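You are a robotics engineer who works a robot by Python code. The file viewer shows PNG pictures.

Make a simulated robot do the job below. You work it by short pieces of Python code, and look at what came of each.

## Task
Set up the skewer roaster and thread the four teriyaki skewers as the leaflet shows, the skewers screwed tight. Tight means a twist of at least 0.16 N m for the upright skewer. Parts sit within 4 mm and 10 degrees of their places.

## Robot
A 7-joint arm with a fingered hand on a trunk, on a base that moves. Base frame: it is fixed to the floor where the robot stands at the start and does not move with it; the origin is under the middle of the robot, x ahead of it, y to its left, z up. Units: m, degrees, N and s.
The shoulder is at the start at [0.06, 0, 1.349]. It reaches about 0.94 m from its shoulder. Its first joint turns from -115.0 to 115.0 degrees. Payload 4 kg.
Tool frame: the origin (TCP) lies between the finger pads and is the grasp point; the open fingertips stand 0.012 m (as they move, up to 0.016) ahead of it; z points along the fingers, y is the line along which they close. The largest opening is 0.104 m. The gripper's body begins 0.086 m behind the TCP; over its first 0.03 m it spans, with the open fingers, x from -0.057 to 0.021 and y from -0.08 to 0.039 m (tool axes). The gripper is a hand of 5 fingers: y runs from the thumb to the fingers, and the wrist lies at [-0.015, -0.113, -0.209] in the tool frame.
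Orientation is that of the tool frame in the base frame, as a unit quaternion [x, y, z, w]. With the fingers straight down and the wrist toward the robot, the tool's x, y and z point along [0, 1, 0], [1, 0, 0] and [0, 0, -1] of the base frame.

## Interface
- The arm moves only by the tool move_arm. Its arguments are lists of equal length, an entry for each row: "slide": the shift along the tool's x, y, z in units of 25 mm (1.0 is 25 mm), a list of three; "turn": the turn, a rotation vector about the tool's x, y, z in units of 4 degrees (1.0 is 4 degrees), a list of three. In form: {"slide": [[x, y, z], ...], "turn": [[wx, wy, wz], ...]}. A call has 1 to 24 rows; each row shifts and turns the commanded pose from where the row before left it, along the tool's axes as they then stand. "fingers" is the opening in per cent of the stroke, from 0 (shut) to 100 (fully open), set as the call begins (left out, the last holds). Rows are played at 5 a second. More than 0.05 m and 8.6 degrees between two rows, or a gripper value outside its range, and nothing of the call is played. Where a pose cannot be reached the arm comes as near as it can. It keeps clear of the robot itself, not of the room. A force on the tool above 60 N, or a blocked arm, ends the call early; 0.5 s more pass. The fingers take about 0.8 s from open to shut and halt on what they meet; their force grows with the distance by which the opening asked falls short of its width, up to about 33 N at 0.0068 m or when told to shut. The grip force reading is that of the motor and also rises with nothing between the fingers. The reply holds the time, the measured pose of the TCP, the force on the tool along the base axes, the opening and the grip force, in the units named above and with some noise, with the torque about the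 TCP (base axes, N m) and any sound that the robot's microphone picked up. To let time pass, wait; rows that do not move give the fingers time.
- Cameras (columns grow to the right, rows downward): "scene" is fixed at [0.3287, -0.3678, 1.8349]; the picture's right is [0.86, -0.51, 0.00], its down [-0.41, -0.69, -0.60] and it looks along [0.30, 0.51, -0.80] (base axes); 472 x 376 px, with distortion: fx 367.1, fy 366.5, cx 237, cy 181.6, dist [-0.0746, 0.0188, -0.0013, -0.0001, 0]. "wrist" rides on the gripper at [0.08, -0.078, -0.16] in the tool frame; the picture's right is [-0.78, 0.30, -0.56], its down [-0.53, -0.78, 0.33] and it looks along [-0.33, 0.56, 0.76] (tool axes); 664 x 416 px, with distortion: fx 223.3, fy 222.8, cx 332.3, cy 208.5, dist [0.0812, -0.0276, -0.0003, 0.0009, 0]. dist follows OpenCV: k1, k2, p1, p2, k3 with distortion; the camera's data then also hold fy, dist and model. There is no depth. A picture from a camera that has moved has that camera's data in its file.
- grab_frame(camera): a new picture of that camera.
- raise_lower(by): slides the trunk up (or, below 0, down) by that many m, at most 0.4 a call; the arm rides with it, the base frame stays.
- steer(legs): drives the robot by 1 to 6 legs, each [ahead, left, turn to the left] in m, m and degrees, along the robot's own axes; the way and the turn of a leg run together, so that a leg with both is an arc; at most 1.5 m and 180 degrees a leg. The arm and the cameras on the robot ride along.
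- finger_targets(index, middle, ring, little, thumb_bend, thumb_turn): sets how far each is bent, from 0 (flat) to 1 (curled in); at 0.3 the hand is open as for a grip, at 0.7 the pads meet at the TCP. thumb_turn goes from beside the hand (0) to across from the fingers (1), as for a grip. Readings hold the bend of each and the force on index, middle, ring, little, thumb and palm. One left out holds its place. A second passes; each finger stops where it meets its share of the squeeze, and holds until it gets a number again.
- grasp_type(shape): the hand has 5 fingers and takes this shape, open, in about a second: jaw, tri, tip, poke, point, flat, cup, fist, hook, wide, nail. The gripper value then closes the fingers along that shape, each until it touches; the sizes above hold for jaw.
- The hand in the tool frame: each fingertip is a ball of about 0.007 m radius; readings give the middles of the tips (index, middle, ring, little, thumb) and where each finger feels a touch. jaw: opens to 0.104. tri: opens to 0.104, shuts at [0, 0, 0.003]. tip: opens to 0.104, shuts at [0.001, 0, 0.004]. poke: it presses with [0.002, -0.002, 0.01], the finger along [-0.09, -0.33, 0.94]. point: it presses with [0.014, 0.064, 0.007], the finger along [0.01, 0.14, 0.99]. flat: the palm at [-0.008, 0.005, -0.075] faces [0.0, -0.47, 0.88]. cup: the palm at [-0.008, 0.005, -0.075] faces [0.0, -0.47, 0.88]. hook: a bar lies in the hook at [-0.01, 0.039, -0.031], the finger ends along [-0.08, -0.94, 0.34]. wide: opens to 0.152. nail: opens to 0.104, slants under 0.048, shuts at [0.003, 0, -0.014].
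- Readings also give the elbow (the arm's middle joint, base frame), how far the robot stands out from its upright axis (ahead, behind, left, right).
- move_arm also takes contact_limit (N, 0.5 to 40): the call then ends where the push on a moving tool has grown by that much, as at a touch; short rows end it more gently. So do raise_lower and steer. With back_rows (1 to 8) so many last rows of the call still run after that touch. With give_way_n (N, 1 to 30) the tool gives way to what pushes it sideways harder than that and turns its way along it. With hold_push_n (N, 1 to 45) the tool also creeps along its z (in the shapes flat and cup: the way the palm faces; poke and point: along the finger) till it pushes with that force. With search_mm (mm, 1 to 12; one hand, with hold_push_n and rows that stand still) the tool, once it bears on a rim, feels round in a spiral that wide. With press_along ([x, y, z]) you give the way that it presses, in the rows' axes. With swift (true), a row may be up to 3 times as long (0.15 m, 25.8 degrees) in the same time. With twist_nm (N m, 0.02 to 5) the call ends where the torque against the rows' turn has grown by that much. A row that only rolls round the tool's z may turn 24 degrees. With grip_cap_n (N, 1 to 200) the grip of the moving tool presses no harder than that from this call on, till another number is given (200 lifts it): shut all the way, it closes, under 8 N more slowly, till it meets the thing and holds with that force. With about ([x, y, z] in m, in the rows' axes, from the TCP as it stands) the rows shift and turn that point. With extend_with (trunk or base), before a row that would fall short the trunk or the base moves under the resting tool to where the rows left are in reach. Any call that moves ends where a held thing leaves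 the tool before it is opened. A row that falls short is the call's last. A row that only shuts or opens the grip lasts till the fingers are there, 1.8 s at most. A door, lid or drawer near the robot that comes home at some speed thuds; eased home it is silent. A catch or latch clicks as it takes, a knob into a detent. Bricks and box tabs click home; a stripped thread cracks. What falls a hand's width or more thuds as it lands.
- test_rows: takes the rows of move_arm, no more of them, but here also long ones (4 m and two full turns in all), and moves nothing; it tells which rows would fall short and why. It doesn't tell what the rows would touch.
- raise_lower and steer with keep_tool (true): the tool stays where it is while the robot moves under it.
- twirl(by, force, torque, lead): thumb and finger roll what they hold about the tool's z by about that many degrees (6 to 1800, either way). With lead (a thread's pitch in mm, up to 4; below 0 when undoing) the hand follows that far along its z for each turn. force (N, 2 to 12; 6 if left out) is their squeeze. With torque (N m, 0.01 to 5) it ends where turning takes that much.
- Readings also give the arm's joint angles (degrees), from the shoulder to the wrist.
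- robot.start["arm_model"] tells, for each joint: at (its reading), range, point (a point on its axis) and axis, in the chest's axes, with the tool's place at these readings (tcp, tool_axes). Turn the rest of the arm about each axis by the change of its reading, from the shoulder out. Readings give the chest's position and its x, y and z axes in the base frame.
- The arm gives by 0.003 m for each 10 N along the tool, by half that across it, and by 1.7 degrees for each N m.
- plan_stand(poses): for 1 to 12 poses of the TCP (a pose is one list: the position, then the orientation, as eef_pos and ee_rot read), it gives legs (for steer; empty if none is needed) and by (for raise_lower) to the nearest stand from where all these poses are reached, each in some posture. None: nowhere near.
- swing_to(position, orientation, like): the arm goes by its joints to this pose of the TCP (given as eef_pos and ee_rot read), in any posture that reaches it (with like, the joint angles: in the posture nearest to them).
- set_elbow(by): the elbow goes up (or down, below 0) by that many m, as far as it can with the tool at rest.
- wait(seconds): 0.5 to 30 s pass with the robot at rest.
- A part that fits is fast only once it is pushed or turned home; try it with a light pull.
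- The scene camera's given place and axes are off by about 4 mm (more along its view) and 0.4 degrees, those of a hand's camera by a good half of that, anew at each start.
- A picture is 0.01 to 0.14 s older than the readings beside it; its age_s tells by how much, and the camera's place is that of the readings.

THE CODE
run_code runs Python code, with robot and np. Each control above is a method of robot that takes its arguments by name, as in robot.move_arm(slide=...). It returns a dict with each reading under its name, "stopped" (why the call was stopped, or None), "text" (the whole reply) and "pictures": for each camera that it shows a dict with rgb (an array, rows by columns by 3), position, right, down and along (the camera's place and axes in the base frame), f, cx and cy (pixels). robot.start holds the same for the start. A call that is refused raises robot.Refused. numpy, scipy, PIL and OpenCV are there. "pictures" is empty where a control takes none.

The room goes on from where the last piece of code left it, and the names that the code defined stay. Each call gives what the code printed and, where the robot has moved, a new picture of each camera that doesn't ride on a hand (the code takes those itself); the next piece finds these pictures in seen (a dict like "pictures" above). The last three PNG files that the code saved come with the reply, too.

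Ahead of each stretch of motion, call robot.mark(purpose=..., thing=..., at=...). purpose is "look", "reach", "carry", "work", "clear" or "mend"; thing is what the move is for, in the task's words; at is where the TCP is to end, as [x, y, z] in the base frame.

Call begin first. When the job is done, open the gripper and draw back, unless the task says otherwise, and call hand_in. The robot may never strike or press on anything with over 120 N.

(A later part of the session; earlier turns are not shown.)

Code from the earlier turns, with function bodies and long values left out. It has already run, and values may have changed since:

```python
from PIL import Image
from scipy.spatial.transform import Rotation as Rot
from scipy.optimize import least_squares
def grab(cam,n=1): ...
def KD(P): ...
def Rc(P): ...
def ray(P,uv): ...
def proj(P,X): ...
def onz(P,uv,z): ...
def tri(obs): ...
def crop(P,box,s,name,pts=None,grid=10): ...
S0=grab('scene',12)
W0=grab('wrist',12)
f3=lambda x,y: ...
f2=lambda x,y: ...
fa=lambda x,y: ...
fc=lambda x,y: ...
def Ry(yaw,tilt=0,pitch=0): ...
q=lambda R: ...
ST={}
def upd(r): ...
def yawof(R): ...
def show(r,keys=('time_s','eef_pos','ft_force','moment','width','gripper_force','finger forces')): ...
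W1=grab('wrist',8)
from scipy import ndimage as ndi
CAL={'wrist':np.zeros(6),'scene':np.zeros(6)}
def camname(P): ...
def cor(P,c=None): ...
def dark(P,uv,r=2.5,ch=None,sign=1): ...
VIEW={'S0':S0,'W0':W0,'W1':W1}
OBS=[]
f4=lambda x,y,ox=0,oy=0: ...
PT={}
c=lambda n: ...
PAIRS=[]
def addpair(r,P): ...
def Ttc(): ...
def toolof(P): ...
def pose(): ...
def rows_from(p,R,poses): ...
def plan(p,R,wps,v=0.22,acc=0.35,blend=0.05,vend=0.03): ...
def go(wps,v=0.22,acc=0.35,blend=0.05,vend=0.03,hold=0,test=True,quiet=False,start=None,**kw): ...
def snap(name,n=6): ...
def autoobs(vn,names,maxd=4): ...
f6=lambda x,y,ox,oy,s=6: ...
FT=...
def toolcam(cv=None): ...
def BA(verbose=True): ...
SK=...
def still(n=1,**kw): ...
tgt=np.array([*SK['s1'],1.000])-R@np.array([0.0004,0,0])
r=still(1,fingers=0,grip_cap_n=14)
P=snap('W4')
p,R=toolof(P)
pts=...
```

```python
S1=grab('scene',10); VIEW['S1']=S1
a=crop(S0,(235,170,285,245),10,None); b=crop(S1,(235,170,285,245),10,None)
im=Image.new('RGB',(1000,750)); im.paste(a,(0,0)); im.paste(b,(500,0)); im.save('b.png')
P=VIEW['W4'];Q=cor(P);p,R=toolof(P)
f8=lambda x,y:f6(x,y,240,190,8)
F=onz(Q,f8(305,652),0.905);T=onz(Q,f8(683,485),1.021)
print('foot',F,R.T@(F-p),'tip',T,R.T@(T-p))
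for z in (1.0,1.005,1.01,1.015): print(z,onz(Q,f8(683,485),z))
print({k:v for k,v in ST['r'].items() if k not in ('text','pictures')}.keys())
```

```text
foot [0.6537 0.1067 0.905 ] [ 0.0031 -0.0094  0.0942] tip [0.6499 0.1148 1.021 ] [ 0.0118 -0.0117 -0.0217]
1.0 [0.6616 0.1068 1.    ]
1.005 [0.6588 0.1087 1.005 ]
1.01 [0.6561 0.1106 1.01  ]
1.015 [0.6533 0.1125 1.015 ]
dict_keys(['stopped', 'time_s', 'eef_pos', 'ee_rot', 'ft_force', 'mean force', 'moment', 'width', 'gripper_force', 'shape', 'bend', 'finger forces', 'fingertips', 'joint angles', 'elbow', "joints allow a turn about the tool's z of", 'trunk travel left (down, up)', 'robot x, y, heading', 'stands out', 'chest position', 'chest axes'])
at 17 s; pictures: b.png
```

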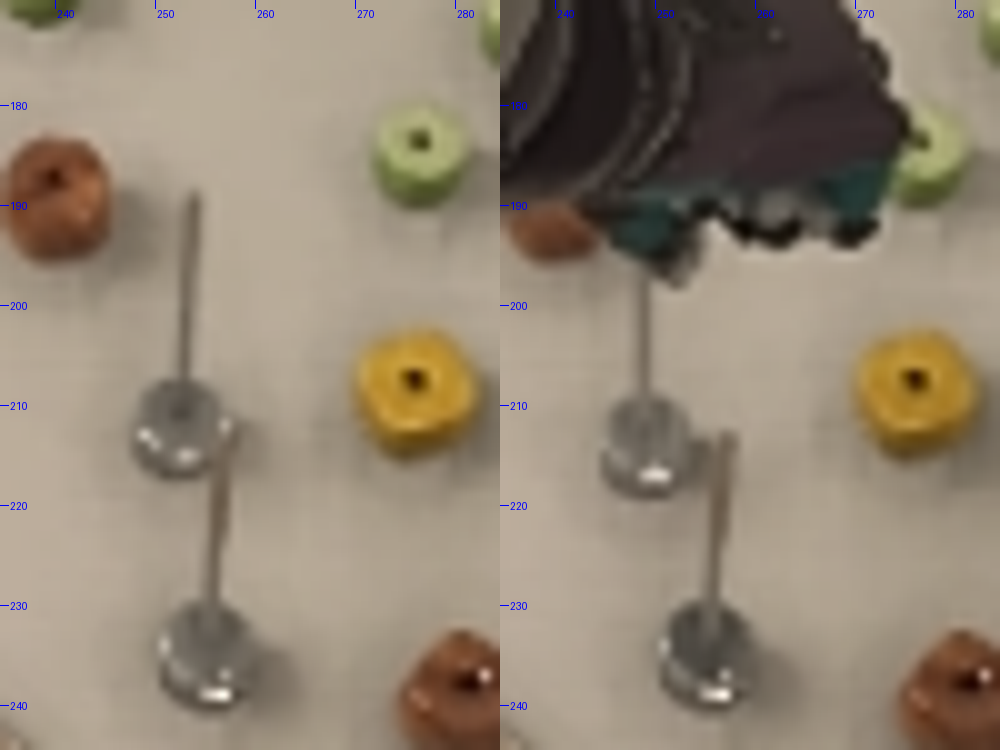

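```python
p,R=pose()
robot.mark(purpose='mend',thing='skewer',at=[0.654,0.107,1.05])
r=go([(p+R@np.array([-0.013,0,-0.002]),None,0.004),(p+R@np.array([-0.013,-0.004,-0.035]),None,0.008),([0.654,0.105,1.05],Ry(12))],v=0.06,acc=0.1)
r=upd(robot.grasp_type(shape='tri')); print(r['text'])
P=snap('W5'); addpair(r,P); p,R=toolof(P); print(p)
pts=list(proj(cor(P),[p+R@np.array(f) for f in r['fingertips']]))+list(proj(cor(P),[[0.6537,0.1067,z] for z in (0.889,0.905,1.021)]))
crop(P,(240,170,400,350),7,'a.png',pts,grid=20)
S1=grab('scene',10); crop(S1,(235,170,285,245),10,'b.png',proj(cor(S1),[[0.6537,0.1067,z] for z in (0.889,0.905,1.021)]))
```

```text
{'time_s': 17.5, 'eef_pos': [0.6638, 0.1052, 0.9994], 'ft_force': [-0.1, -0.4, -1.0], 'moment': [-0.02, -0.03, -0.02], 'width': 0.0, 'gripper_force': 14.2, 'finger forces': [0.0, 0.0, 0.1, 0.1, 0.0, 0.1]} yaw 11.9 zax [-0.003 -0.    -1.   ] stopped stopped in row 1: the held thing left the tool; the commanded pose is now the measured one
time_s: 18.4
eef_pos: [0.664, 0.1057, 0.9988]
ee_rot: [0.63, 0.776, -0.001, -0.001]
ft_force: [1.3, 0.5, 0.4]
moment: [-0.03, 0.0, -0.01]
width: 0.0941
gripper_force: 0.0
shape: tri
bend: [0.33, 0.35, 0.97, 0.98, 0.34, 0.98]
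finger forces: [0.0, 0.0, 0.0, 0.0, 0.0, 0.1]
fingertips: [[0.0075, 0.0534, 0.005], [-0.0098, 0.0528, 0.0038], [-0.0242, -0.0072, -0.058], [-0.0372, -0.0072, -0.0649], [0.0011, -0.0537, 0.0028]]
joint angles: [39.7, 56.5, 20.8, 119.4, -4.1, -26.3, -28.6]
elbow: [0.4947, -0.0203, 1.5461]
trunk travel left (down, up): [-0.929, 0.061]
robot x, y, heading: [0.1745, 0.0999, 11.9]
stands out: [0.554, 0.276, 0.276, 0.276]
chest position: [0.1773, 0.1024, 1.3496]
chest axes: [[0.9784, 0.2069, -0.0014], [-0.2069, 0.9784, 0.0001], [0.0014, 0.0001, 1.0]]
[0.6637 0.1057 0.9989]
at 19 s; pictures: scene, a.png, b.png
```

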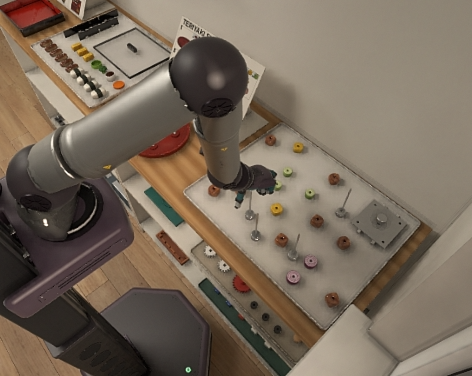

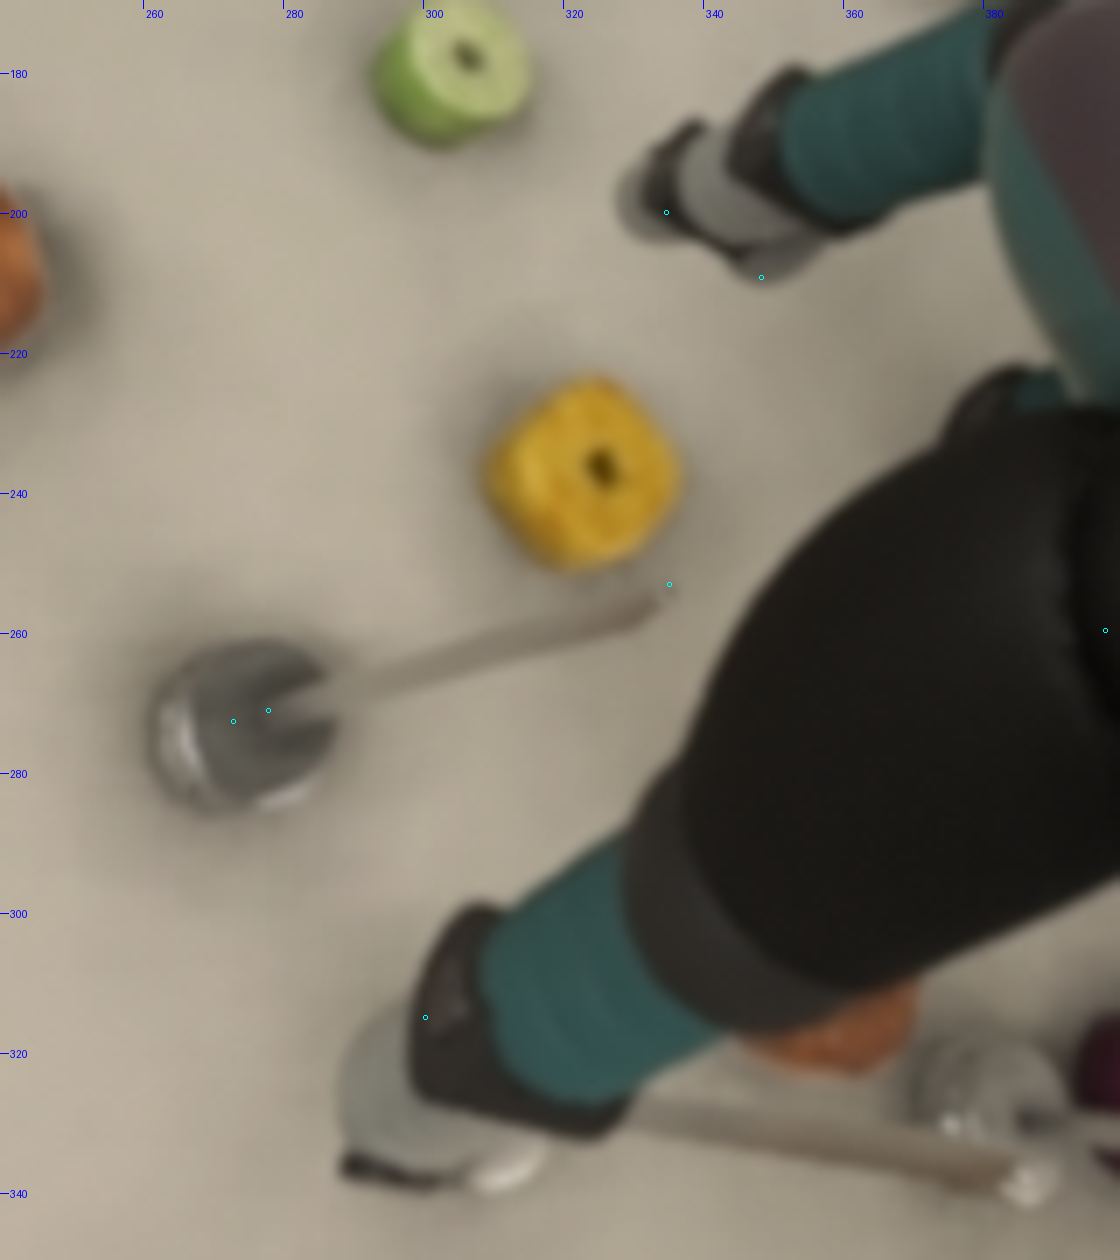

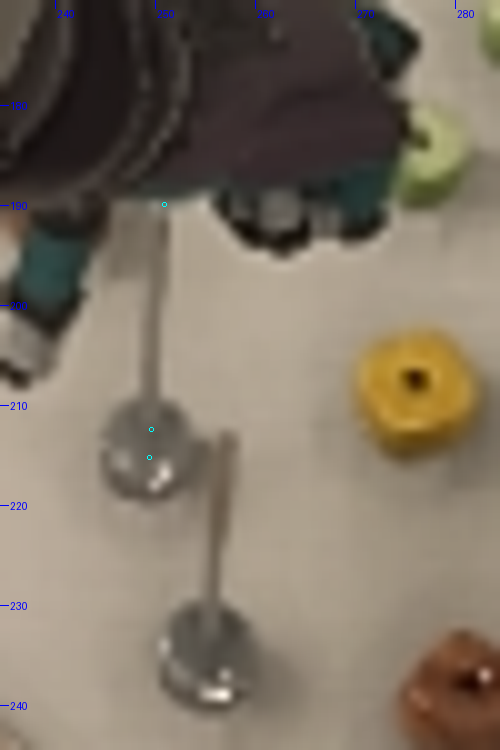

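```python
_go=go
def go(*a,ok=False,**kw):
    r=_go(*a,**kw)
    if kw.get('test')!='only' and r['stopped'] and not ok: raise RuntimeError(r['text'])
    return r
def rodline(P,X0,zs,w=7):
    """find the darker rod across its predicted picture at heights zs; gives picture points"""
    Q=cor(P);g=P['rgb'].astype(float).mean(2);out=[]
    for z in zs:
        a,b=proj(Q,[[X0[0],X0[1],z],[X0[0],X0[1],z+.005]]);d=(b-a)/np.linalg.norm(b-a);n=np.array([-d[1],d[0]])
        s=np.arange(-w,w+.01,.25);I=np.mean([ndi.map_coordinates(g,[(a+k*d)[1]+s*n[1],(a+k*d)[0]+s*n[0]],order=1) for k in(-1,0,1)],0)
        bg=np.interp(s,[s[0],s[-1]],[I[:4].mean(),I[-4:].mean()]);dv=np.abs(I-bg);m=dv>0.5*dv.max()
        out.append((z,(s[m].min()+s[m].max())/2,s[m].max()-s[m].min(),dv.max(),a+n*(s[m].min()+s[m].max())/2))
    return out
for o in rodline(VIEW['W5'],[0.6537,0.1067],[0.96,0.98,1.0,1.01]): print(o)
for o in rodline(S1,[0.6537,0.1067],[0.95,0.97,0.99],3.5): print(o)
def planefit(obs,X0):
    # vertical rod: xy from picture points on it
    def res(x):
        out=[]
        for P,uv in obs:
            o,d=ray(cor(P),uv);n=np.array([-d[1],d[0]]);n/=np.linalg.norm(n)
            dist=np.linalg.norm(np.array([*x,0.97])-o)
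            out.append(n@(x-o[:2])*np.linalg.norm(np.array([*x,0])-np.array([*o[:2],0]))/np.linalg.norm(np.array([*x,0])-np.array([*o[:2],0]))/dist*P['f'])
        return out
    s=least_squares(res,np.array(X0,float));return s.x,s.fun
ob=[(VIEW['W5'],o[4]) for o in rodline(VIEW['W5'],[0.6537,0.1067],[0.96,0.98,1.0,1.01])]+[(S1,o[4]) for o in rodline(S1,[0.6537,0.1067],[0.95,0.97,0.99],3.5)]
X,fu=planefit(ob,[0.6537,0.1067]);print(X,fu)
R=Ry(12)
robot.mark(purpose='mend',thing='skewer',at=[0.653,0.107,0.98])
r=go([(np.array([*X,0.981])-R@np.array([-0.0008,0,0]),R)],v=0.05,acc=0.1,fingers=18)
print(r['fingertips'])
P=snap('W6'); addpair(r,P); p,R=toolof(P); print(p,R.T@(np.array([*X,0.98])-p))
pts=list(proj(cor(P),[p+R@np.array(f) for f in r['fingertips']]))+list(proj(cor(P),[[*X,z] for z in (0.889,0.905,0.977,1.021)]))
crop(P,(240,170,400,330),7,'a.png',pts,grid=20)
```

```text
(0.96, np.float64(1.0), np.float64(5.0), np.float64(32.66311986082438), array([299.5981, 265.1983]))
(0.98, np.float64(1.125), np.float64(5.25), np.float64(31.317461965696722), array([309.5773, 262.1958]))
(1.0, np.float64(2.5), np.float64(3.5), np.float64(21.952367193874423), array([321.5297, 259.9018]))
(1.01, np.float64(2.25), np.float64(4.5), np.float64(33.75345885443335), array([327.9582, 257.6401]))
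(0.95, np.float64(-0.5), np.float64(1.5), np.float64(47.69575090364199), array([249.6291, 204.1484]))
(0.97, np.float64(-0.5), np.float64(1.5), np.float64(44.48257307959682), array([249.8598, 200.293 ]))
(0.99, np.float64(0.125), np.float64(2.75), np.float64(27.074505316655703), array([250.7214, 196.3524]))
[0.6522 0.106 ] [-0.4943 -0.4493  0.6131  0.3305 -0.2054 -0.1976  0.4232]
{'time_s': 19.9, 'eef_pos': [0.652, 0.1087, 0.9819], 'ft_force': [-0.2, 1.2, -0.4], 'moment': [-0.05, 0.0, 0.01], 'width': 0.0295, 'gripper_force': 0.1, 'finger forces': [0.1, 0.1, 0.1, 0.0, 0.0, 0.0]} yaw 11.9 zax [-0.003 -0.    -1.   ] stopped None
[[0.0086, 0.0184, 0.0042], [-0.0077, 0.0202, 0.0042], [-0.0257, -0.0073, -0.0547], [-0.037, -0.0076, -0.0625], [0.0002, -0.023, 0.0026]]
[0.6515 0.1087 0.9801] [-0.0027  0.0001  0.0001]
at 20 s; pictures: scene, a.png
```

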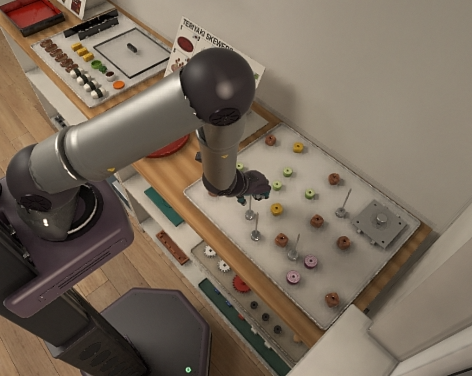

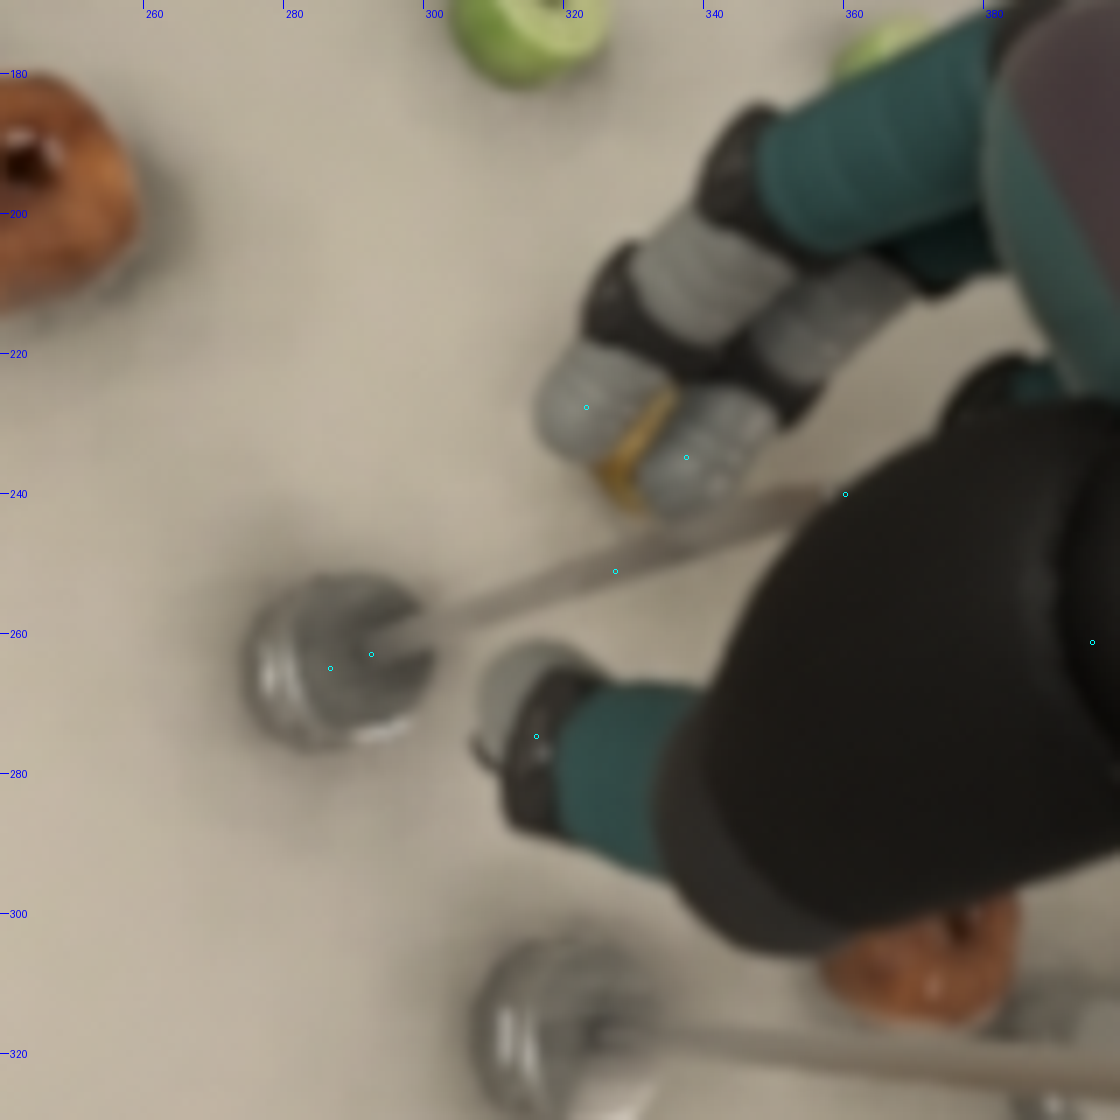

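```python
R=Ry(12)
tgt=np.array([*X,0.981])-R@np.array([0.0004,-0.001,0])
r=go([(tgt,R)],v=0.03,acc=0.1,fingers=10,test=False)
p,R=pose(); e=R.T@(np.array([*X,0.98])-p); print(p,e,r['fingertips'])
if abs(e[0]-0.0004)<0.0013:
    r=still(1,fingers=0,grip_cap_n=7); print(r['text'])
P=snap('W7'); addpair(r,P); p,R=toolof(P)
pts=list(proj(cor(P),[p+R@np.array(f) for f in r['fingertips']]))+list(proj(cor(P),[[*X,z] for z in (0.889,0.905,0.977,1.021)]))
crop(P,(240,170,400,330),7,'a.png',pts,grid=20)
```

```text
{'time_s': 21.0, 'eef_pos': [0.6545, 0.1045, 0.9819], 'ft_force': [-1.0, 0.2, 0.1], 'moment': [0.02, 0.0, 0.02], 'width': 0.011, 'gripper_force': 0.1, 'finger forces': [0.0, 0.1, 0.0, 0.1, 0.1, 0.0]} yaw 11.9 zax [-0.003 -0.    -1.   ] stopped None
[0.6531 0.1036 0.9835] [ 0.0026 -0.0003  0.0035] [[0.0078, 0.0096, 0.0028], [-0.0095, 0.0096, 0.0034], [-0.0243, -0.0076, -0.0573], [-0.0358, -0.0081, -0.0626], [0.0003, -0.0069, 0.0006]]
at 21 s; pictures: scene, a.png
```

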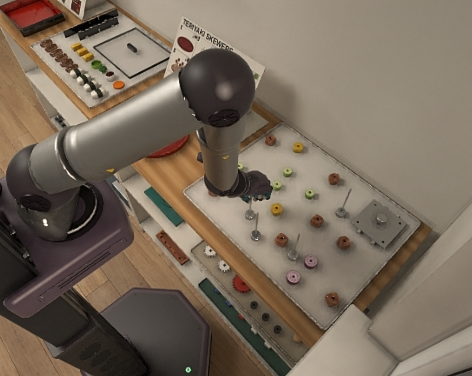

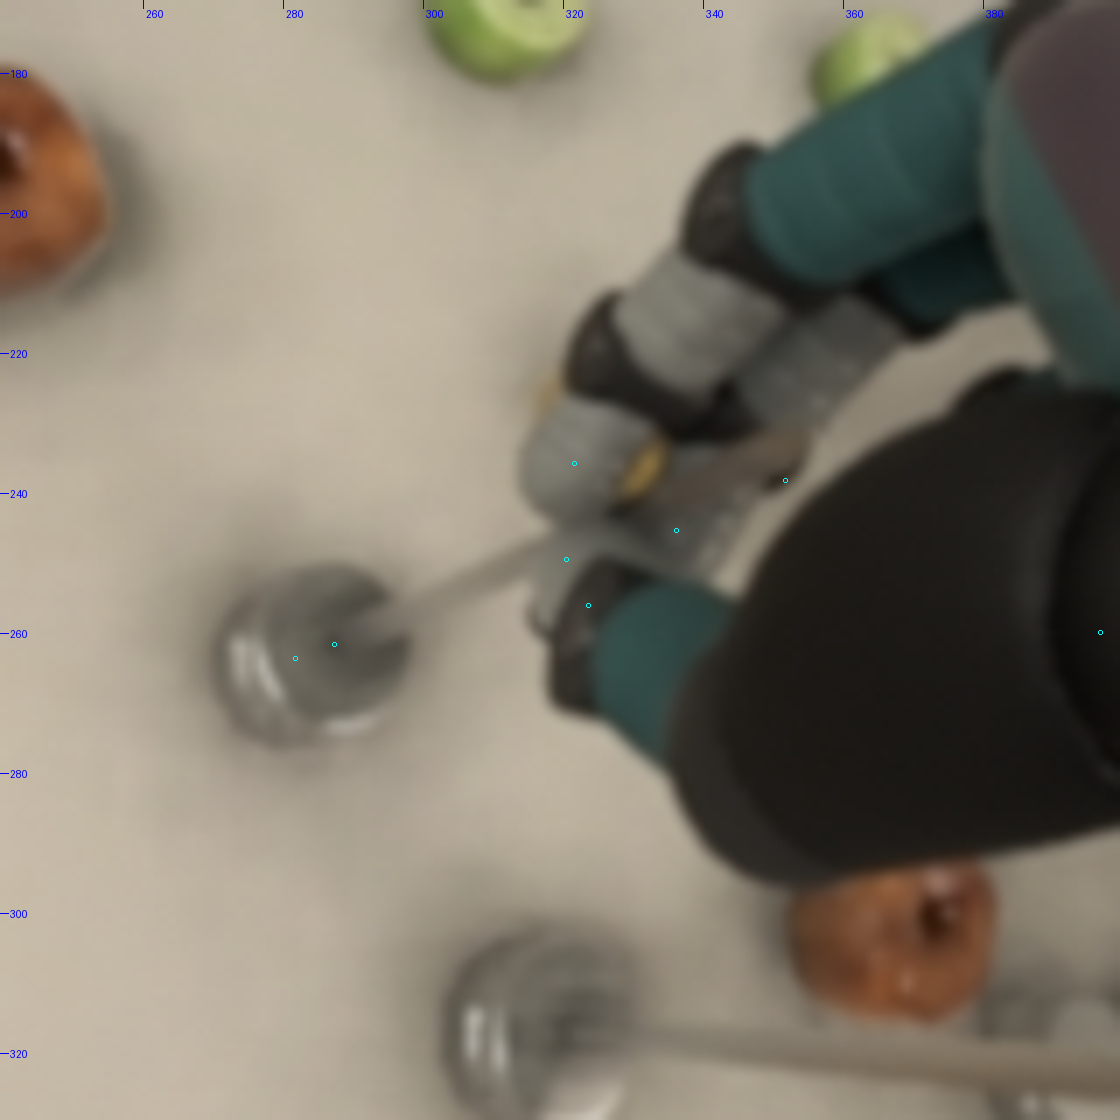

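```python
print(np.array([q_[0] for q_ in PAIRS]))
print(pose()[0],toolof(VIEW['W7'])[0])
r=still(2,fingers=0,grip_cap_n=7); print(r['text'])
P=snap('W8'); addpair(r,P); p,R=toolof(P); print(p)
pts=list(proj(cor(P),[p+R@np.array(f) for f in r['fingertips']]))+list(proj(cor(P),[[*X,z] for z in (0.889,0.905,0.977,1.021)]))
crop(P,(240,170,400,330),7,'a.png',pts,grid=20)
```

```text
[[ 0.082  -0.0772 -0.1586]
 [ 0.0817 -0.0772 -0.1596]
 [ 0.0816 -0.0784 -0.1601]
 [ 0.0816 -0.078  -0.16  ]
 [ 0.0817 -0.0781 -0.1597]
 [ 0.082  -0.0785 -0.1572]
 [ 0.0811 -0.0794 -0.1609]]
[0.6533 0.1037 0.9833] [0.6533 0.1037 0.9833]
time_s: 22.5
eef_pos: [0.6543, 0.1045, 0.9817]
ee_rot: [0.63, 0.776, -0.001, -0.001]
ft_force: [-0.5, 0.6, 0.0]
mean force: [-0.15, 0.06, 0.05]
moment: [0.01, 0.01, 0.04]
width: 0.0001
gripper_force: 5.4
shape: tri
bend: [0.71, 0.72, 0.97, 0.99, 0.72, 1.0]
finger forces: [0.9, 1.4, 0.1, 0.0, 1.2, 0.0]
fingertips: [[0.0085, 0.0021, 0.0031], [-0.0089, 0.0013, 0.0021], [-0.0252, -0.0074, -0.0583], [-0.0357, -0.0075, -0.0654], [0.0001, -0.0028, 0.001]]
touch: [[0.0023, 0.0056, -0.0022], [-0.0024, 0.0042, 0.0001], -, -, [-0.0012, 0.0023, 0.0014]]
joint angles: [40.1, 59.5, 20.0, 119.7, -5.5, -29.2, -28.9]
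elbow: [0.5007, -0.0291, 1.5278]
joints allow a turn about the tool's z of: [360.0, -210.0]
trunk travel left (down, up): [-0.929, 0.061]
robot x, y, heading: [0.1745, 0.0999, 11.9]
stands out: [0.514, 0.276, 0.276, 0.276]
chest position: [0.1774, 0.1024, 1.3496]
chest axes: [[0.9784, 0.2069, -0.0014], [-0.2069, 0.9784, 0.0002], [0.0014, 0.0001, 1.0]]
[0.6533 0.1038 0.9829]
at 23 s; pictures: scene, a.png
```

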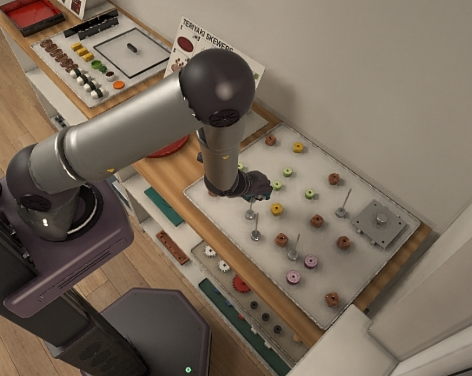

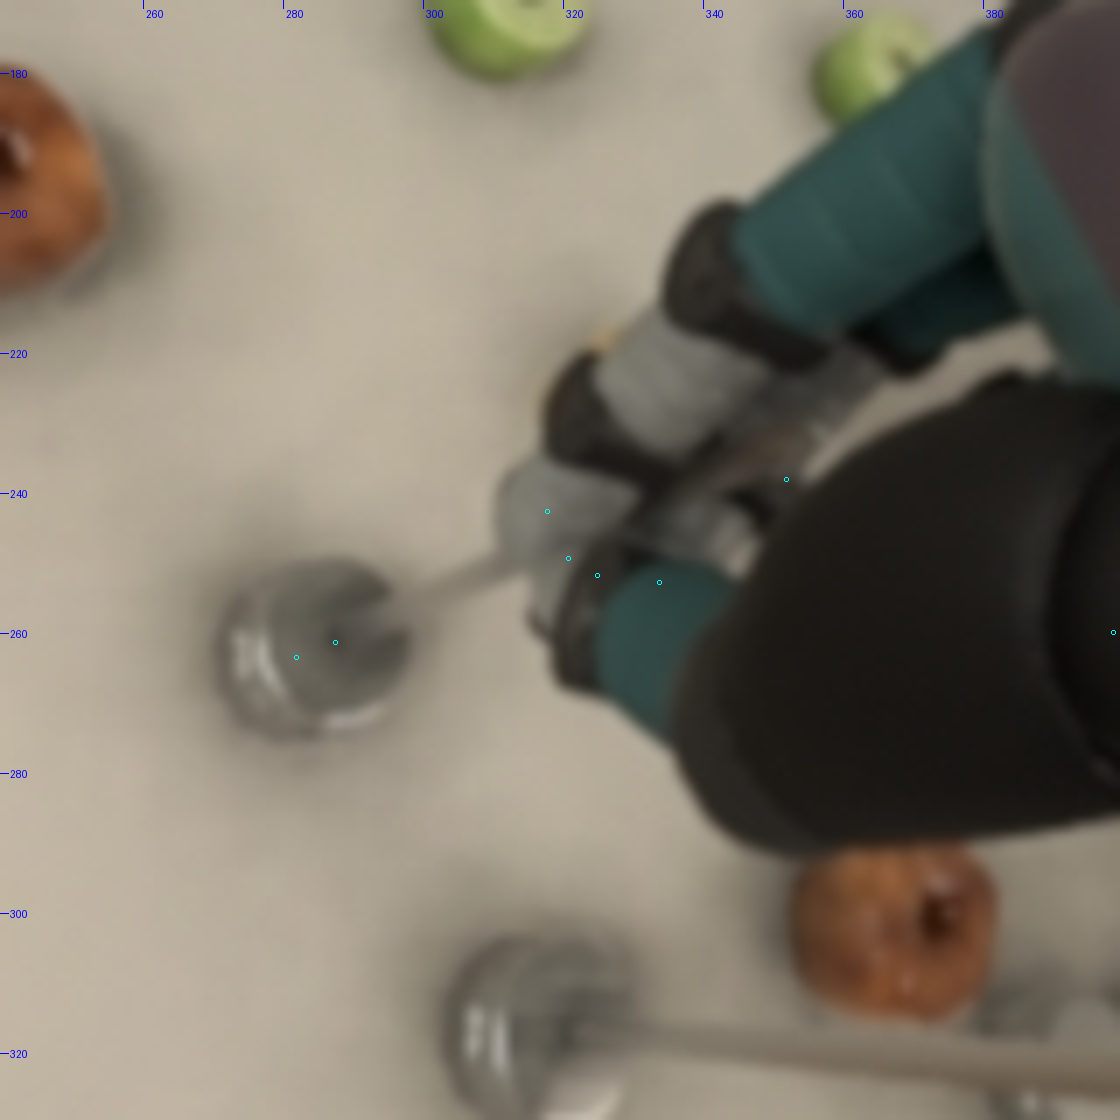

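```python
EEF={'W3':[0.6644,0.1096,1.0444],'W4':[0.664,0.1057,0.9988],'W5':[0.664,0.1057,0.9988],'W6':[0.652,0.1087,0.9819],'W7':[0.6545,0.1045,0.9819],'W8':[0.6543,0.1045,0.9817]}
def refit(P,names,full=False,verbose=True):
    Q=cor(P);ob=[]
    for n in names:
        X=PT[n];uv=proj(Q,X)[0]
        if not(8<uv[0]<656 and 8<uv[1]<408): continue
        e=np.linalg.norm(proj(Q,[X+[.004,0,0],X+[0,.004,0]])-uv,axis=1).max()
        u2=dark(P,uv,max(2.5,e*1.6),0)
        if np.linalg.norm(u2-uv)<4: ob.append((n,u2))
    def res(x):
        Q2=dict(Q);Q2['position']=Q['position']+x[:3]
        return ((proj(Q2,[PT[n] for n,_ in ob])-np.array([u for _,u in ob]))/np.array([0.7 if n[0]=='c' else 0.25 for n,_ in ob])[:,None]).ravel()
    s=least_squares(res,np.zeros(3),loss='soft_l1',x_scale=.001)
    if verbose: print([n for n,_ in ob],s.fun.round(1))
    return s.x
for vn in EEF:
    P=VIEW[vn];d=refit(P,['c1','y1','g1','g2','g3','c3','o2','c8']+(['y2'] if vn in('W3','W5') else []))
    print(vn,'cam',toolof(P)[0],'eef-cam',(np.array(EEF[vn])-toolof(P)[0])*1000,'fit-cam',d*1000)
crop(VIEW['W8'],(0,0,664,416),2,'b.png',grid=50)
```

```text
['c1', 'y1', 'g1', 'g2', 'g3', 'c3', 'o2', 'c8', 'y2'] [-0.   0.2  0.1  0.   0.2  0.5  0.2 -0.4  0.2 -0.4  0.1 -0.1 -0.3  0.6 -0.3  0.4 -0.5 -0.6]
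W3 cam [0.6644 0.1097 1.0449] eef-cam [ 0.0136 -0.1126 -0.4623] fit-cam [-0.1451 -0.0081  0.0442]
['c1', 'y1', 'g1', 'g2', 'g3', 'c3', 'o2', 'c8'] [-0.7  0.1 -2.3 -0.6  0.9  0.8 -0.5 -1.4 -0.2  0.1  0.5  0.1  0.5 -0.  -0.1  0.7]
W4 cam [0.6643 0.1059 0.9992] eef-cam [-0.2848 -0.1803 -0.3742] fit-cam [-0.1434  0.5589  0.352 ]
['c1', 'y1', 'g1', 'g2', 'g3', 'c3', 'o2', 'c8', 'y2'] [-0.5  0.1 -2.4 -0.3  0.8  1.  -0.1 -1.4 -0.  -0.1  0.7  0.   0.5  0.2  0.   0.7 -0.8 -0.4]
W5 cam [0.6642 0.1059 0.9989] eef-cam [-0.1828 -0.207  -0.0625] fit-cam [-0.1405  0.6005  0.3492]
['c1', 'y1', 'g1', 'g2', 'g3', 'c3', 'o2'] [-0.5  0.6 -2.4 -0.2  0.5  0.1  0.3 -0.6 -0.1 -0.1  0.9 -0.1 -0.2  0.4]
W6 cam [0.6519 0.1089 0.9797] eef-cam [ 0.1027 -0.2307  2.2422] fit-cam [ 0.2267 -0.009   0.9202]
['c1', 'y1', 'g1', 'g2', 'g3', 'c3', 'o2'] [ 0.1  0.8  0.2  0.1  0.7  0.1 -0.7 -2.1 -0.1 -0.6  0.8 -0.  -0.7  1.3]
W7 cam [0.6534 0.1038 0.9831] eef-cam [ 1.0931  0.7    -1.2029] fit-cam [ 1.1306  0.8789 -0.6827]
['c1', 'y1', 'g1', 'g2', 'g3', 'c3', 'o2'] [ 0.1  0.5 -0.4  0.2  0.5  0.1 -0.1 -1.8 -0.  -0.5  0.7  0.1 -0.5  0.9]
W8 cam [0.6533 0.1038 0.9829] eef-cam [ 1.0475  0.7141 -1.1769] fit-cam [ 1.2751  0.8623 -0.7938]
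at 23 s; pictures: b.png
```

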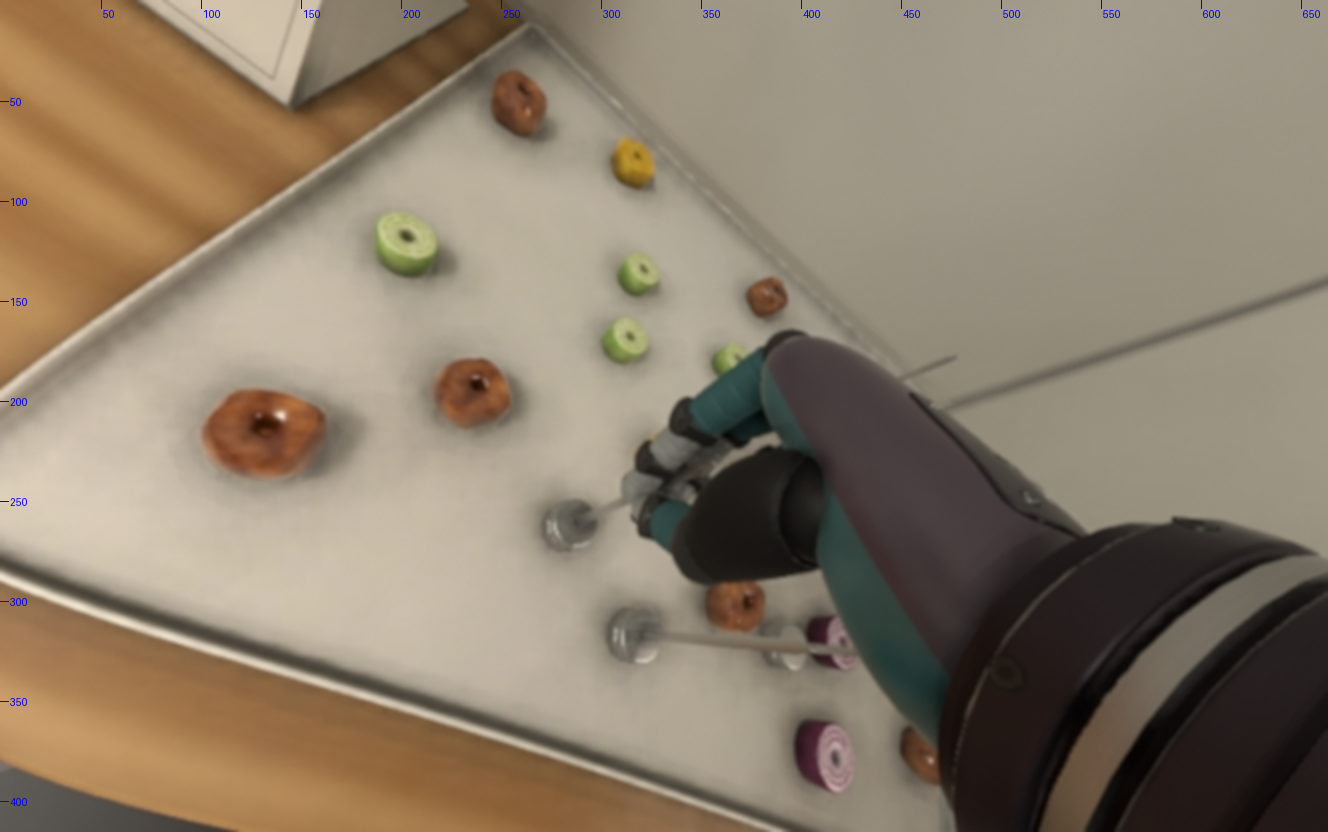

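```python
print(np.degrees([Rot.from_matrix(Ttc()[1].T@q_[1]).as_rotvec() for q_ in PAIRS]))
robot.mark(purpose='mend',thing='skewer',at=[0.654,0.104,1.05])
r=upd(robot.finger_targets(middle=0.56)); show(r); print(r['fingertips'],r.get('touch'))
P=grab('wrist',4); a=crop(P,(240,170,400,330),4,None,proj(cor(P),[[*X,z] for z in (0.889,0.905,0.977,1.021)]),grid=20)
r=still(1,fingers=40); show(r); print(r['fingertips'],r.get('touch'))
P=grab('wrist',4); b=crop(P,(240,170,400,330),4,None,proj(cor(P),[[*X,z] for z in (0.889,0.905,0.977,1.021)]),grid=20)
def side(ims,name):
    im=Image.new('RGB',(sum(i.width for i in ims),max(i.height for i in ims)));x=0
    for i in ims: im.paste(i,(x,0));x+=i.width
    im.save(name)
side([a,b],'a.png')
```

```text
[[-0.0777  0.045  -0.0039]
 [-0.0028 -0.0037  0.1292]
 [ 0.0416 -0.0268 -0.0457]
 [ 0.0352 -0.0081  0.0087]
 [ 0.0392 -0.0161  0.0078]
 [ 0.0244  0.0954  0.008 ]
 [-0.022  -0.0376 -0.047 ]
 [-0.0379 -0.0482 -0.057 ]]
{'time_s': 24.0, 'eef_pos': [0.6543, 0.1046, 0.9818], 'ft_force': [1.4, 0.3, -0.1], 'moment': [-0.02, -0.01, -0.01], 'width': 0.0001, 'gripper_force': 0.9, 'finger forces': [0.6, 1.1, 0.0, 0.0, 0.0, 0.0]} yaw 11.9 zax [-0.003 -0.    -1.   ] stopped None
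[[0.0085, 0.0021, 0.0031], [-0.0074, 0.0081, 0.0011], [-0.0247, -0.0075, -0.0608], [-0.0356, -0.0076, -0.0672], [0.0001, -0.0028, 0.001]] [[0.0033, 0.0083, -0.0111], [-0.002, 0.0093, 0.0002], None, None, None]
{'time_s': 25.6, 'eef_pos': [0.6544, 0.1046, 0.9821], 'ft_force': [-0.7, 0.4, 1.0], 'moment': [0.0, -0.03, -0.01], 'width': 0.0471, 'gripper_force': 0.0, 'finger forces': [1.0, 0.9, 0.0, 0.1, 0.1, 0.1]} yaw 11.9 zax [-0.002  0.001 -1.   ] stopped None
[[0.0081, 0.0308, 0.0041], [-0.0086, 0.0317, 0.0043], [-0.0246, -0.007, -0.0559], [-0.0371, -0.0082, -0.0619], [-0.0003, -0.0282, 0.0029]] [[0.0021, 0.0309, 0.0039], [-0.0029, 0.0326, 0.0013], None, None, None]
at 26 s; pictures: scene, a.png
```

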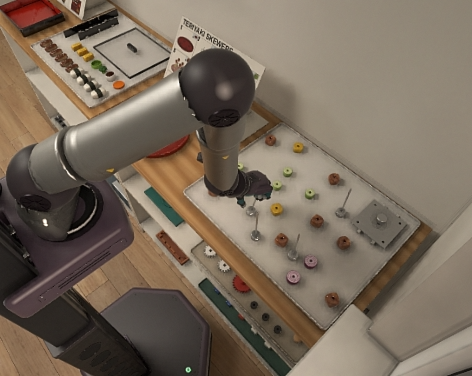

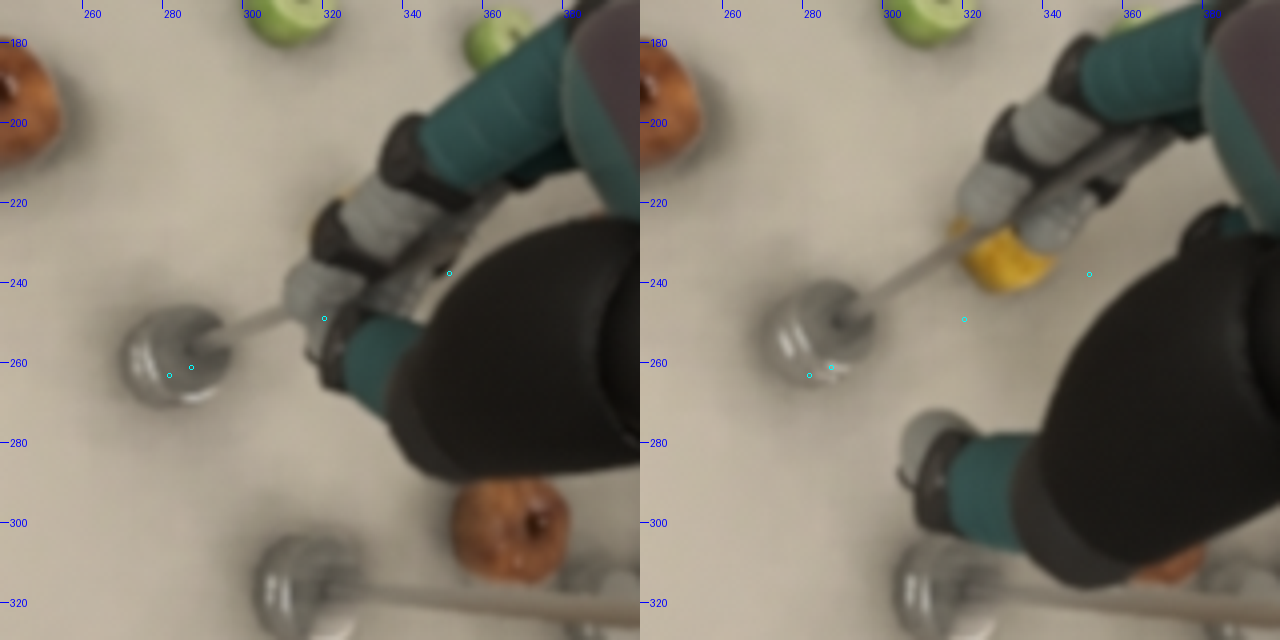

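```python
TT=np.mean([q_[0] for q_ in PAIRS[:5]],0); RTC=Ttc()[1]
def Ttc(): return TT,RTC
def toolof(P):
    R=Rc(P)@RTC.T
    return np.array(P['position'])-R@TT,R
def snap(name,n=6):
    P=grab('wrist',n); r=ST['r']
    p0,R0=toolof(P)
    d=Rot.from_matrix(R0.T@ST['R']).as_rotvec()
    R=R0@Rot.from_rotvec(d*0.5).as_matrix(); p=ST['p']
    if np.linalg.norm(p-p0)>0.004: print('pose differs',p,p0); p=p0
    P['given']=(p0,R0); P['position']=p+R@TT; P['right'],P['down'],P['along']=(R@RTC).T
    VIEW[name]=P; return P
CMD={'p':ST['p'].copy(),'R':ST['R'].copy()}
def pose(): return CMD['p'].copy(),CMD['R'].copy()
def track(r,p,R,k=0.35):
    upd(r)
    if r['stopped'] or np.linalg.norm(p-ST['p'])>0.004: k=1
    CMD['p']=p+k*(ST['p']-p); CMD['R']=R@Rot.from_rotvec(k*Rot.from_matrix(R.T@ST['R']).as_rotvec()).as_matrix()
def play(ps,ok=False,quiet=False,test=True,k=0.35,**kw):
    p,R=pose(); sl,tu=rows_from(p,R,ps); assert len(sl)<=24,len(sl)
    if test:
        t=robot.test_rows(slide=sl,turn=tu)
        if test=='only': print(len(sl),t['text']); return t
        if 'every row is in reach' not in t['text']: raise RuntimeError(t['text'])
    r=robot.move_arm(slide=sl,turn=tu,**kw); track(r,*ps[-1],k=k)
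    if not quiet: show(r)
    if r['stopped'] and not ok: raise RuntimeError(r['text'])
    return r
def go(wps,v=0.22,acc=0.35,blend=0.05,vend=0.03,hold=0,**kw):
    p,R=pose(); ps=plan(p,R,wps,v,acc,blend,vend); ps+=[ps[-1]]*hold
    return play(ps,**kw)
def still(n=1,**kw):
    return play([pose()]*n,test=False,k=0.1,**kw)
P=snap('W9');p,R=toolof(P)
F=onz(cor(P),f4(203,321,240,170),0.907);print(F,R.T@(F-p))
G=p+R@np.array([-0.0003,0.0317,0.003]); print(G,np.degrees(np.arctan2((G-F)[:2],(G-F)[2])))
S2=grab('scene',8); 
side([crop(P,(240,170,400,330),5,None,proj(cor(P),[F,G,F+(G-F)*1.6]),grid=20),crop(S2,(235,170,285,245),10,None,proj(cor(S2),[F,G]))],'a.png')
```

```text
[0.6651 0.1129 0.907 ] [0.0059 0.0123 0.0751]
[0.6855 0.1108 0.979 ] [15.8252 -1.663 ]
at 26 s; pictures: a.png
```

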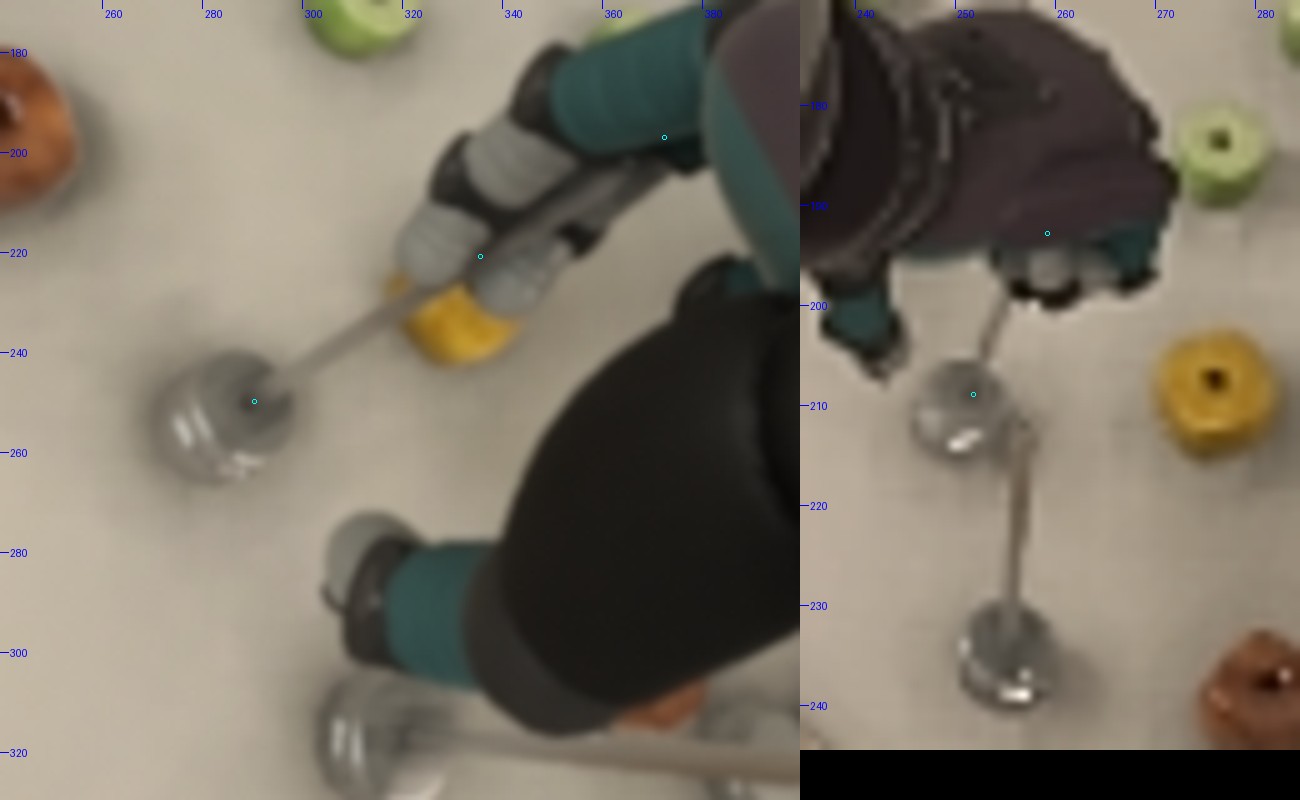

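```python
p,R=pose()
r=go([(p+np.array([-0.025,0.002,-0.0015]),None)],v=0.04,acc=0.08,grip_cap_n=20); print(r['fingertips'],r.get('touch'))
P=snap('W10');p,R=toolof(P)
S2=grab('scene',8)
G=p+R@np.array([-0.0003,0.0317,0.003]); F=np.array([G[0],G[1],0.905])
side([crop(P,(240,170,400,330),5,None,proj(cor(P),[F,G]),grid=20),crop(S2,(235,170,285,245),10,None,proj(cor(S2),[F,G]))],'a.png')
```

```text
{'time_s': 27.4, 'eef_pos': [0.6303, 0.1081, 0.9816], 'ft_force': [-0.3, -0.2, 0.5], 'moment': [-0.04, 0.02, 0.0], 'width': 0.0441, 'gripper_force': 0.1, 'finger forces': [0.3, 0.3, 0.0, 0.0, 0.1, 0.1]} yaw 11.9 zax [-0.003 -0.    -1.   ] stopped None
[[0.0098, 0.0278, 0.0037], [-0.0086, 0.0317, 0.0043], [-0.0246, -0.007, -0.0559], [-0.0371, -0.0082, -0.0619], [-0.0003, -0.0282, 0.0029]] [None, [-0.0016, 0.0303, 0.0039], None, None, None]
at 27 s; pictures: scene, a.png
```

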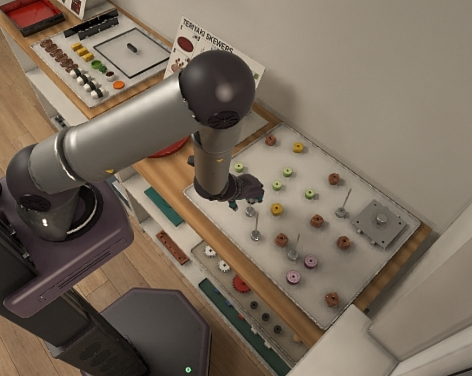

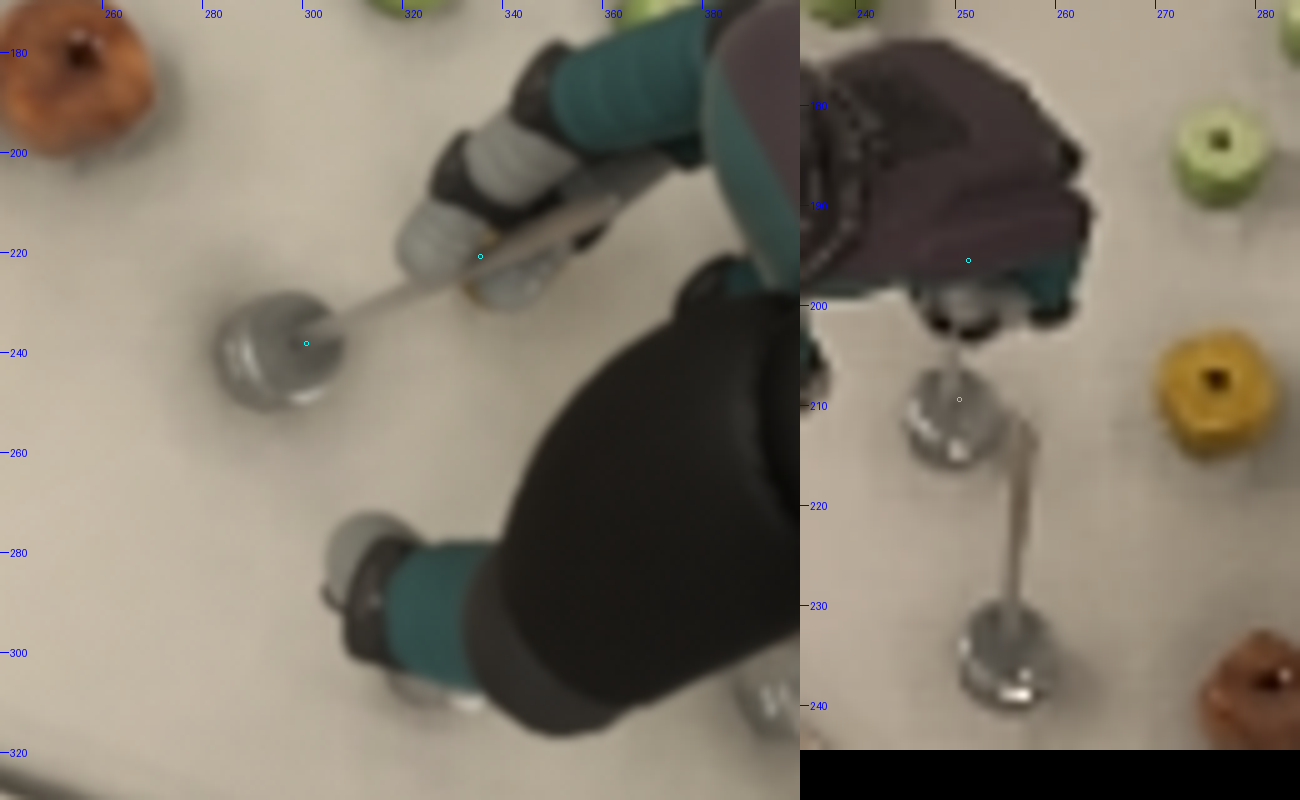

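```python
print(ST['r']['bend'])
r=upd(robot.finger_targets(middle=0.36)); show(r); print(r['fingertips'],r.get('touch'))
P=snap('W11');p,R=toolof(P)
S2=grab('scene',8)
side([crop(P,(240,170,400,330),5,None,proj(cor(P),[F,G]),grid=20),crop(S2,(235,170,285,245),10,None,proj(cor(S2),[F,G]))],'a.png')
```

```text
[0.54, 0.51, 0.95, 0.96, 0.53, 1.0]
{'time_s': 28.5, 'eef_pos': [0.6302, 0.1082, 0.9814], 'ft_force': [0.6, -0.2, -0.2], 'moment': [0.04, 0.01, -0.01], 'width': 0.0424, 'gripper_force': 0.1, 'finger forces': [0.1, 0.0, 0.0, 0.1, 0.1, 0.0]} yaw 11.9 zax [-0.003 -0.    -1.   ] stopped None
[[0.0098, 0.0278, 0.0037], [-0.01, 0.0524, 0.0042], [-0.0246, -0.007, -0.0559], [-0.0371, -0.0082, -0.0619], [-0.0002, -0.0286, 0.0033]] None
at 29 s; pictures: scene, a.png
```

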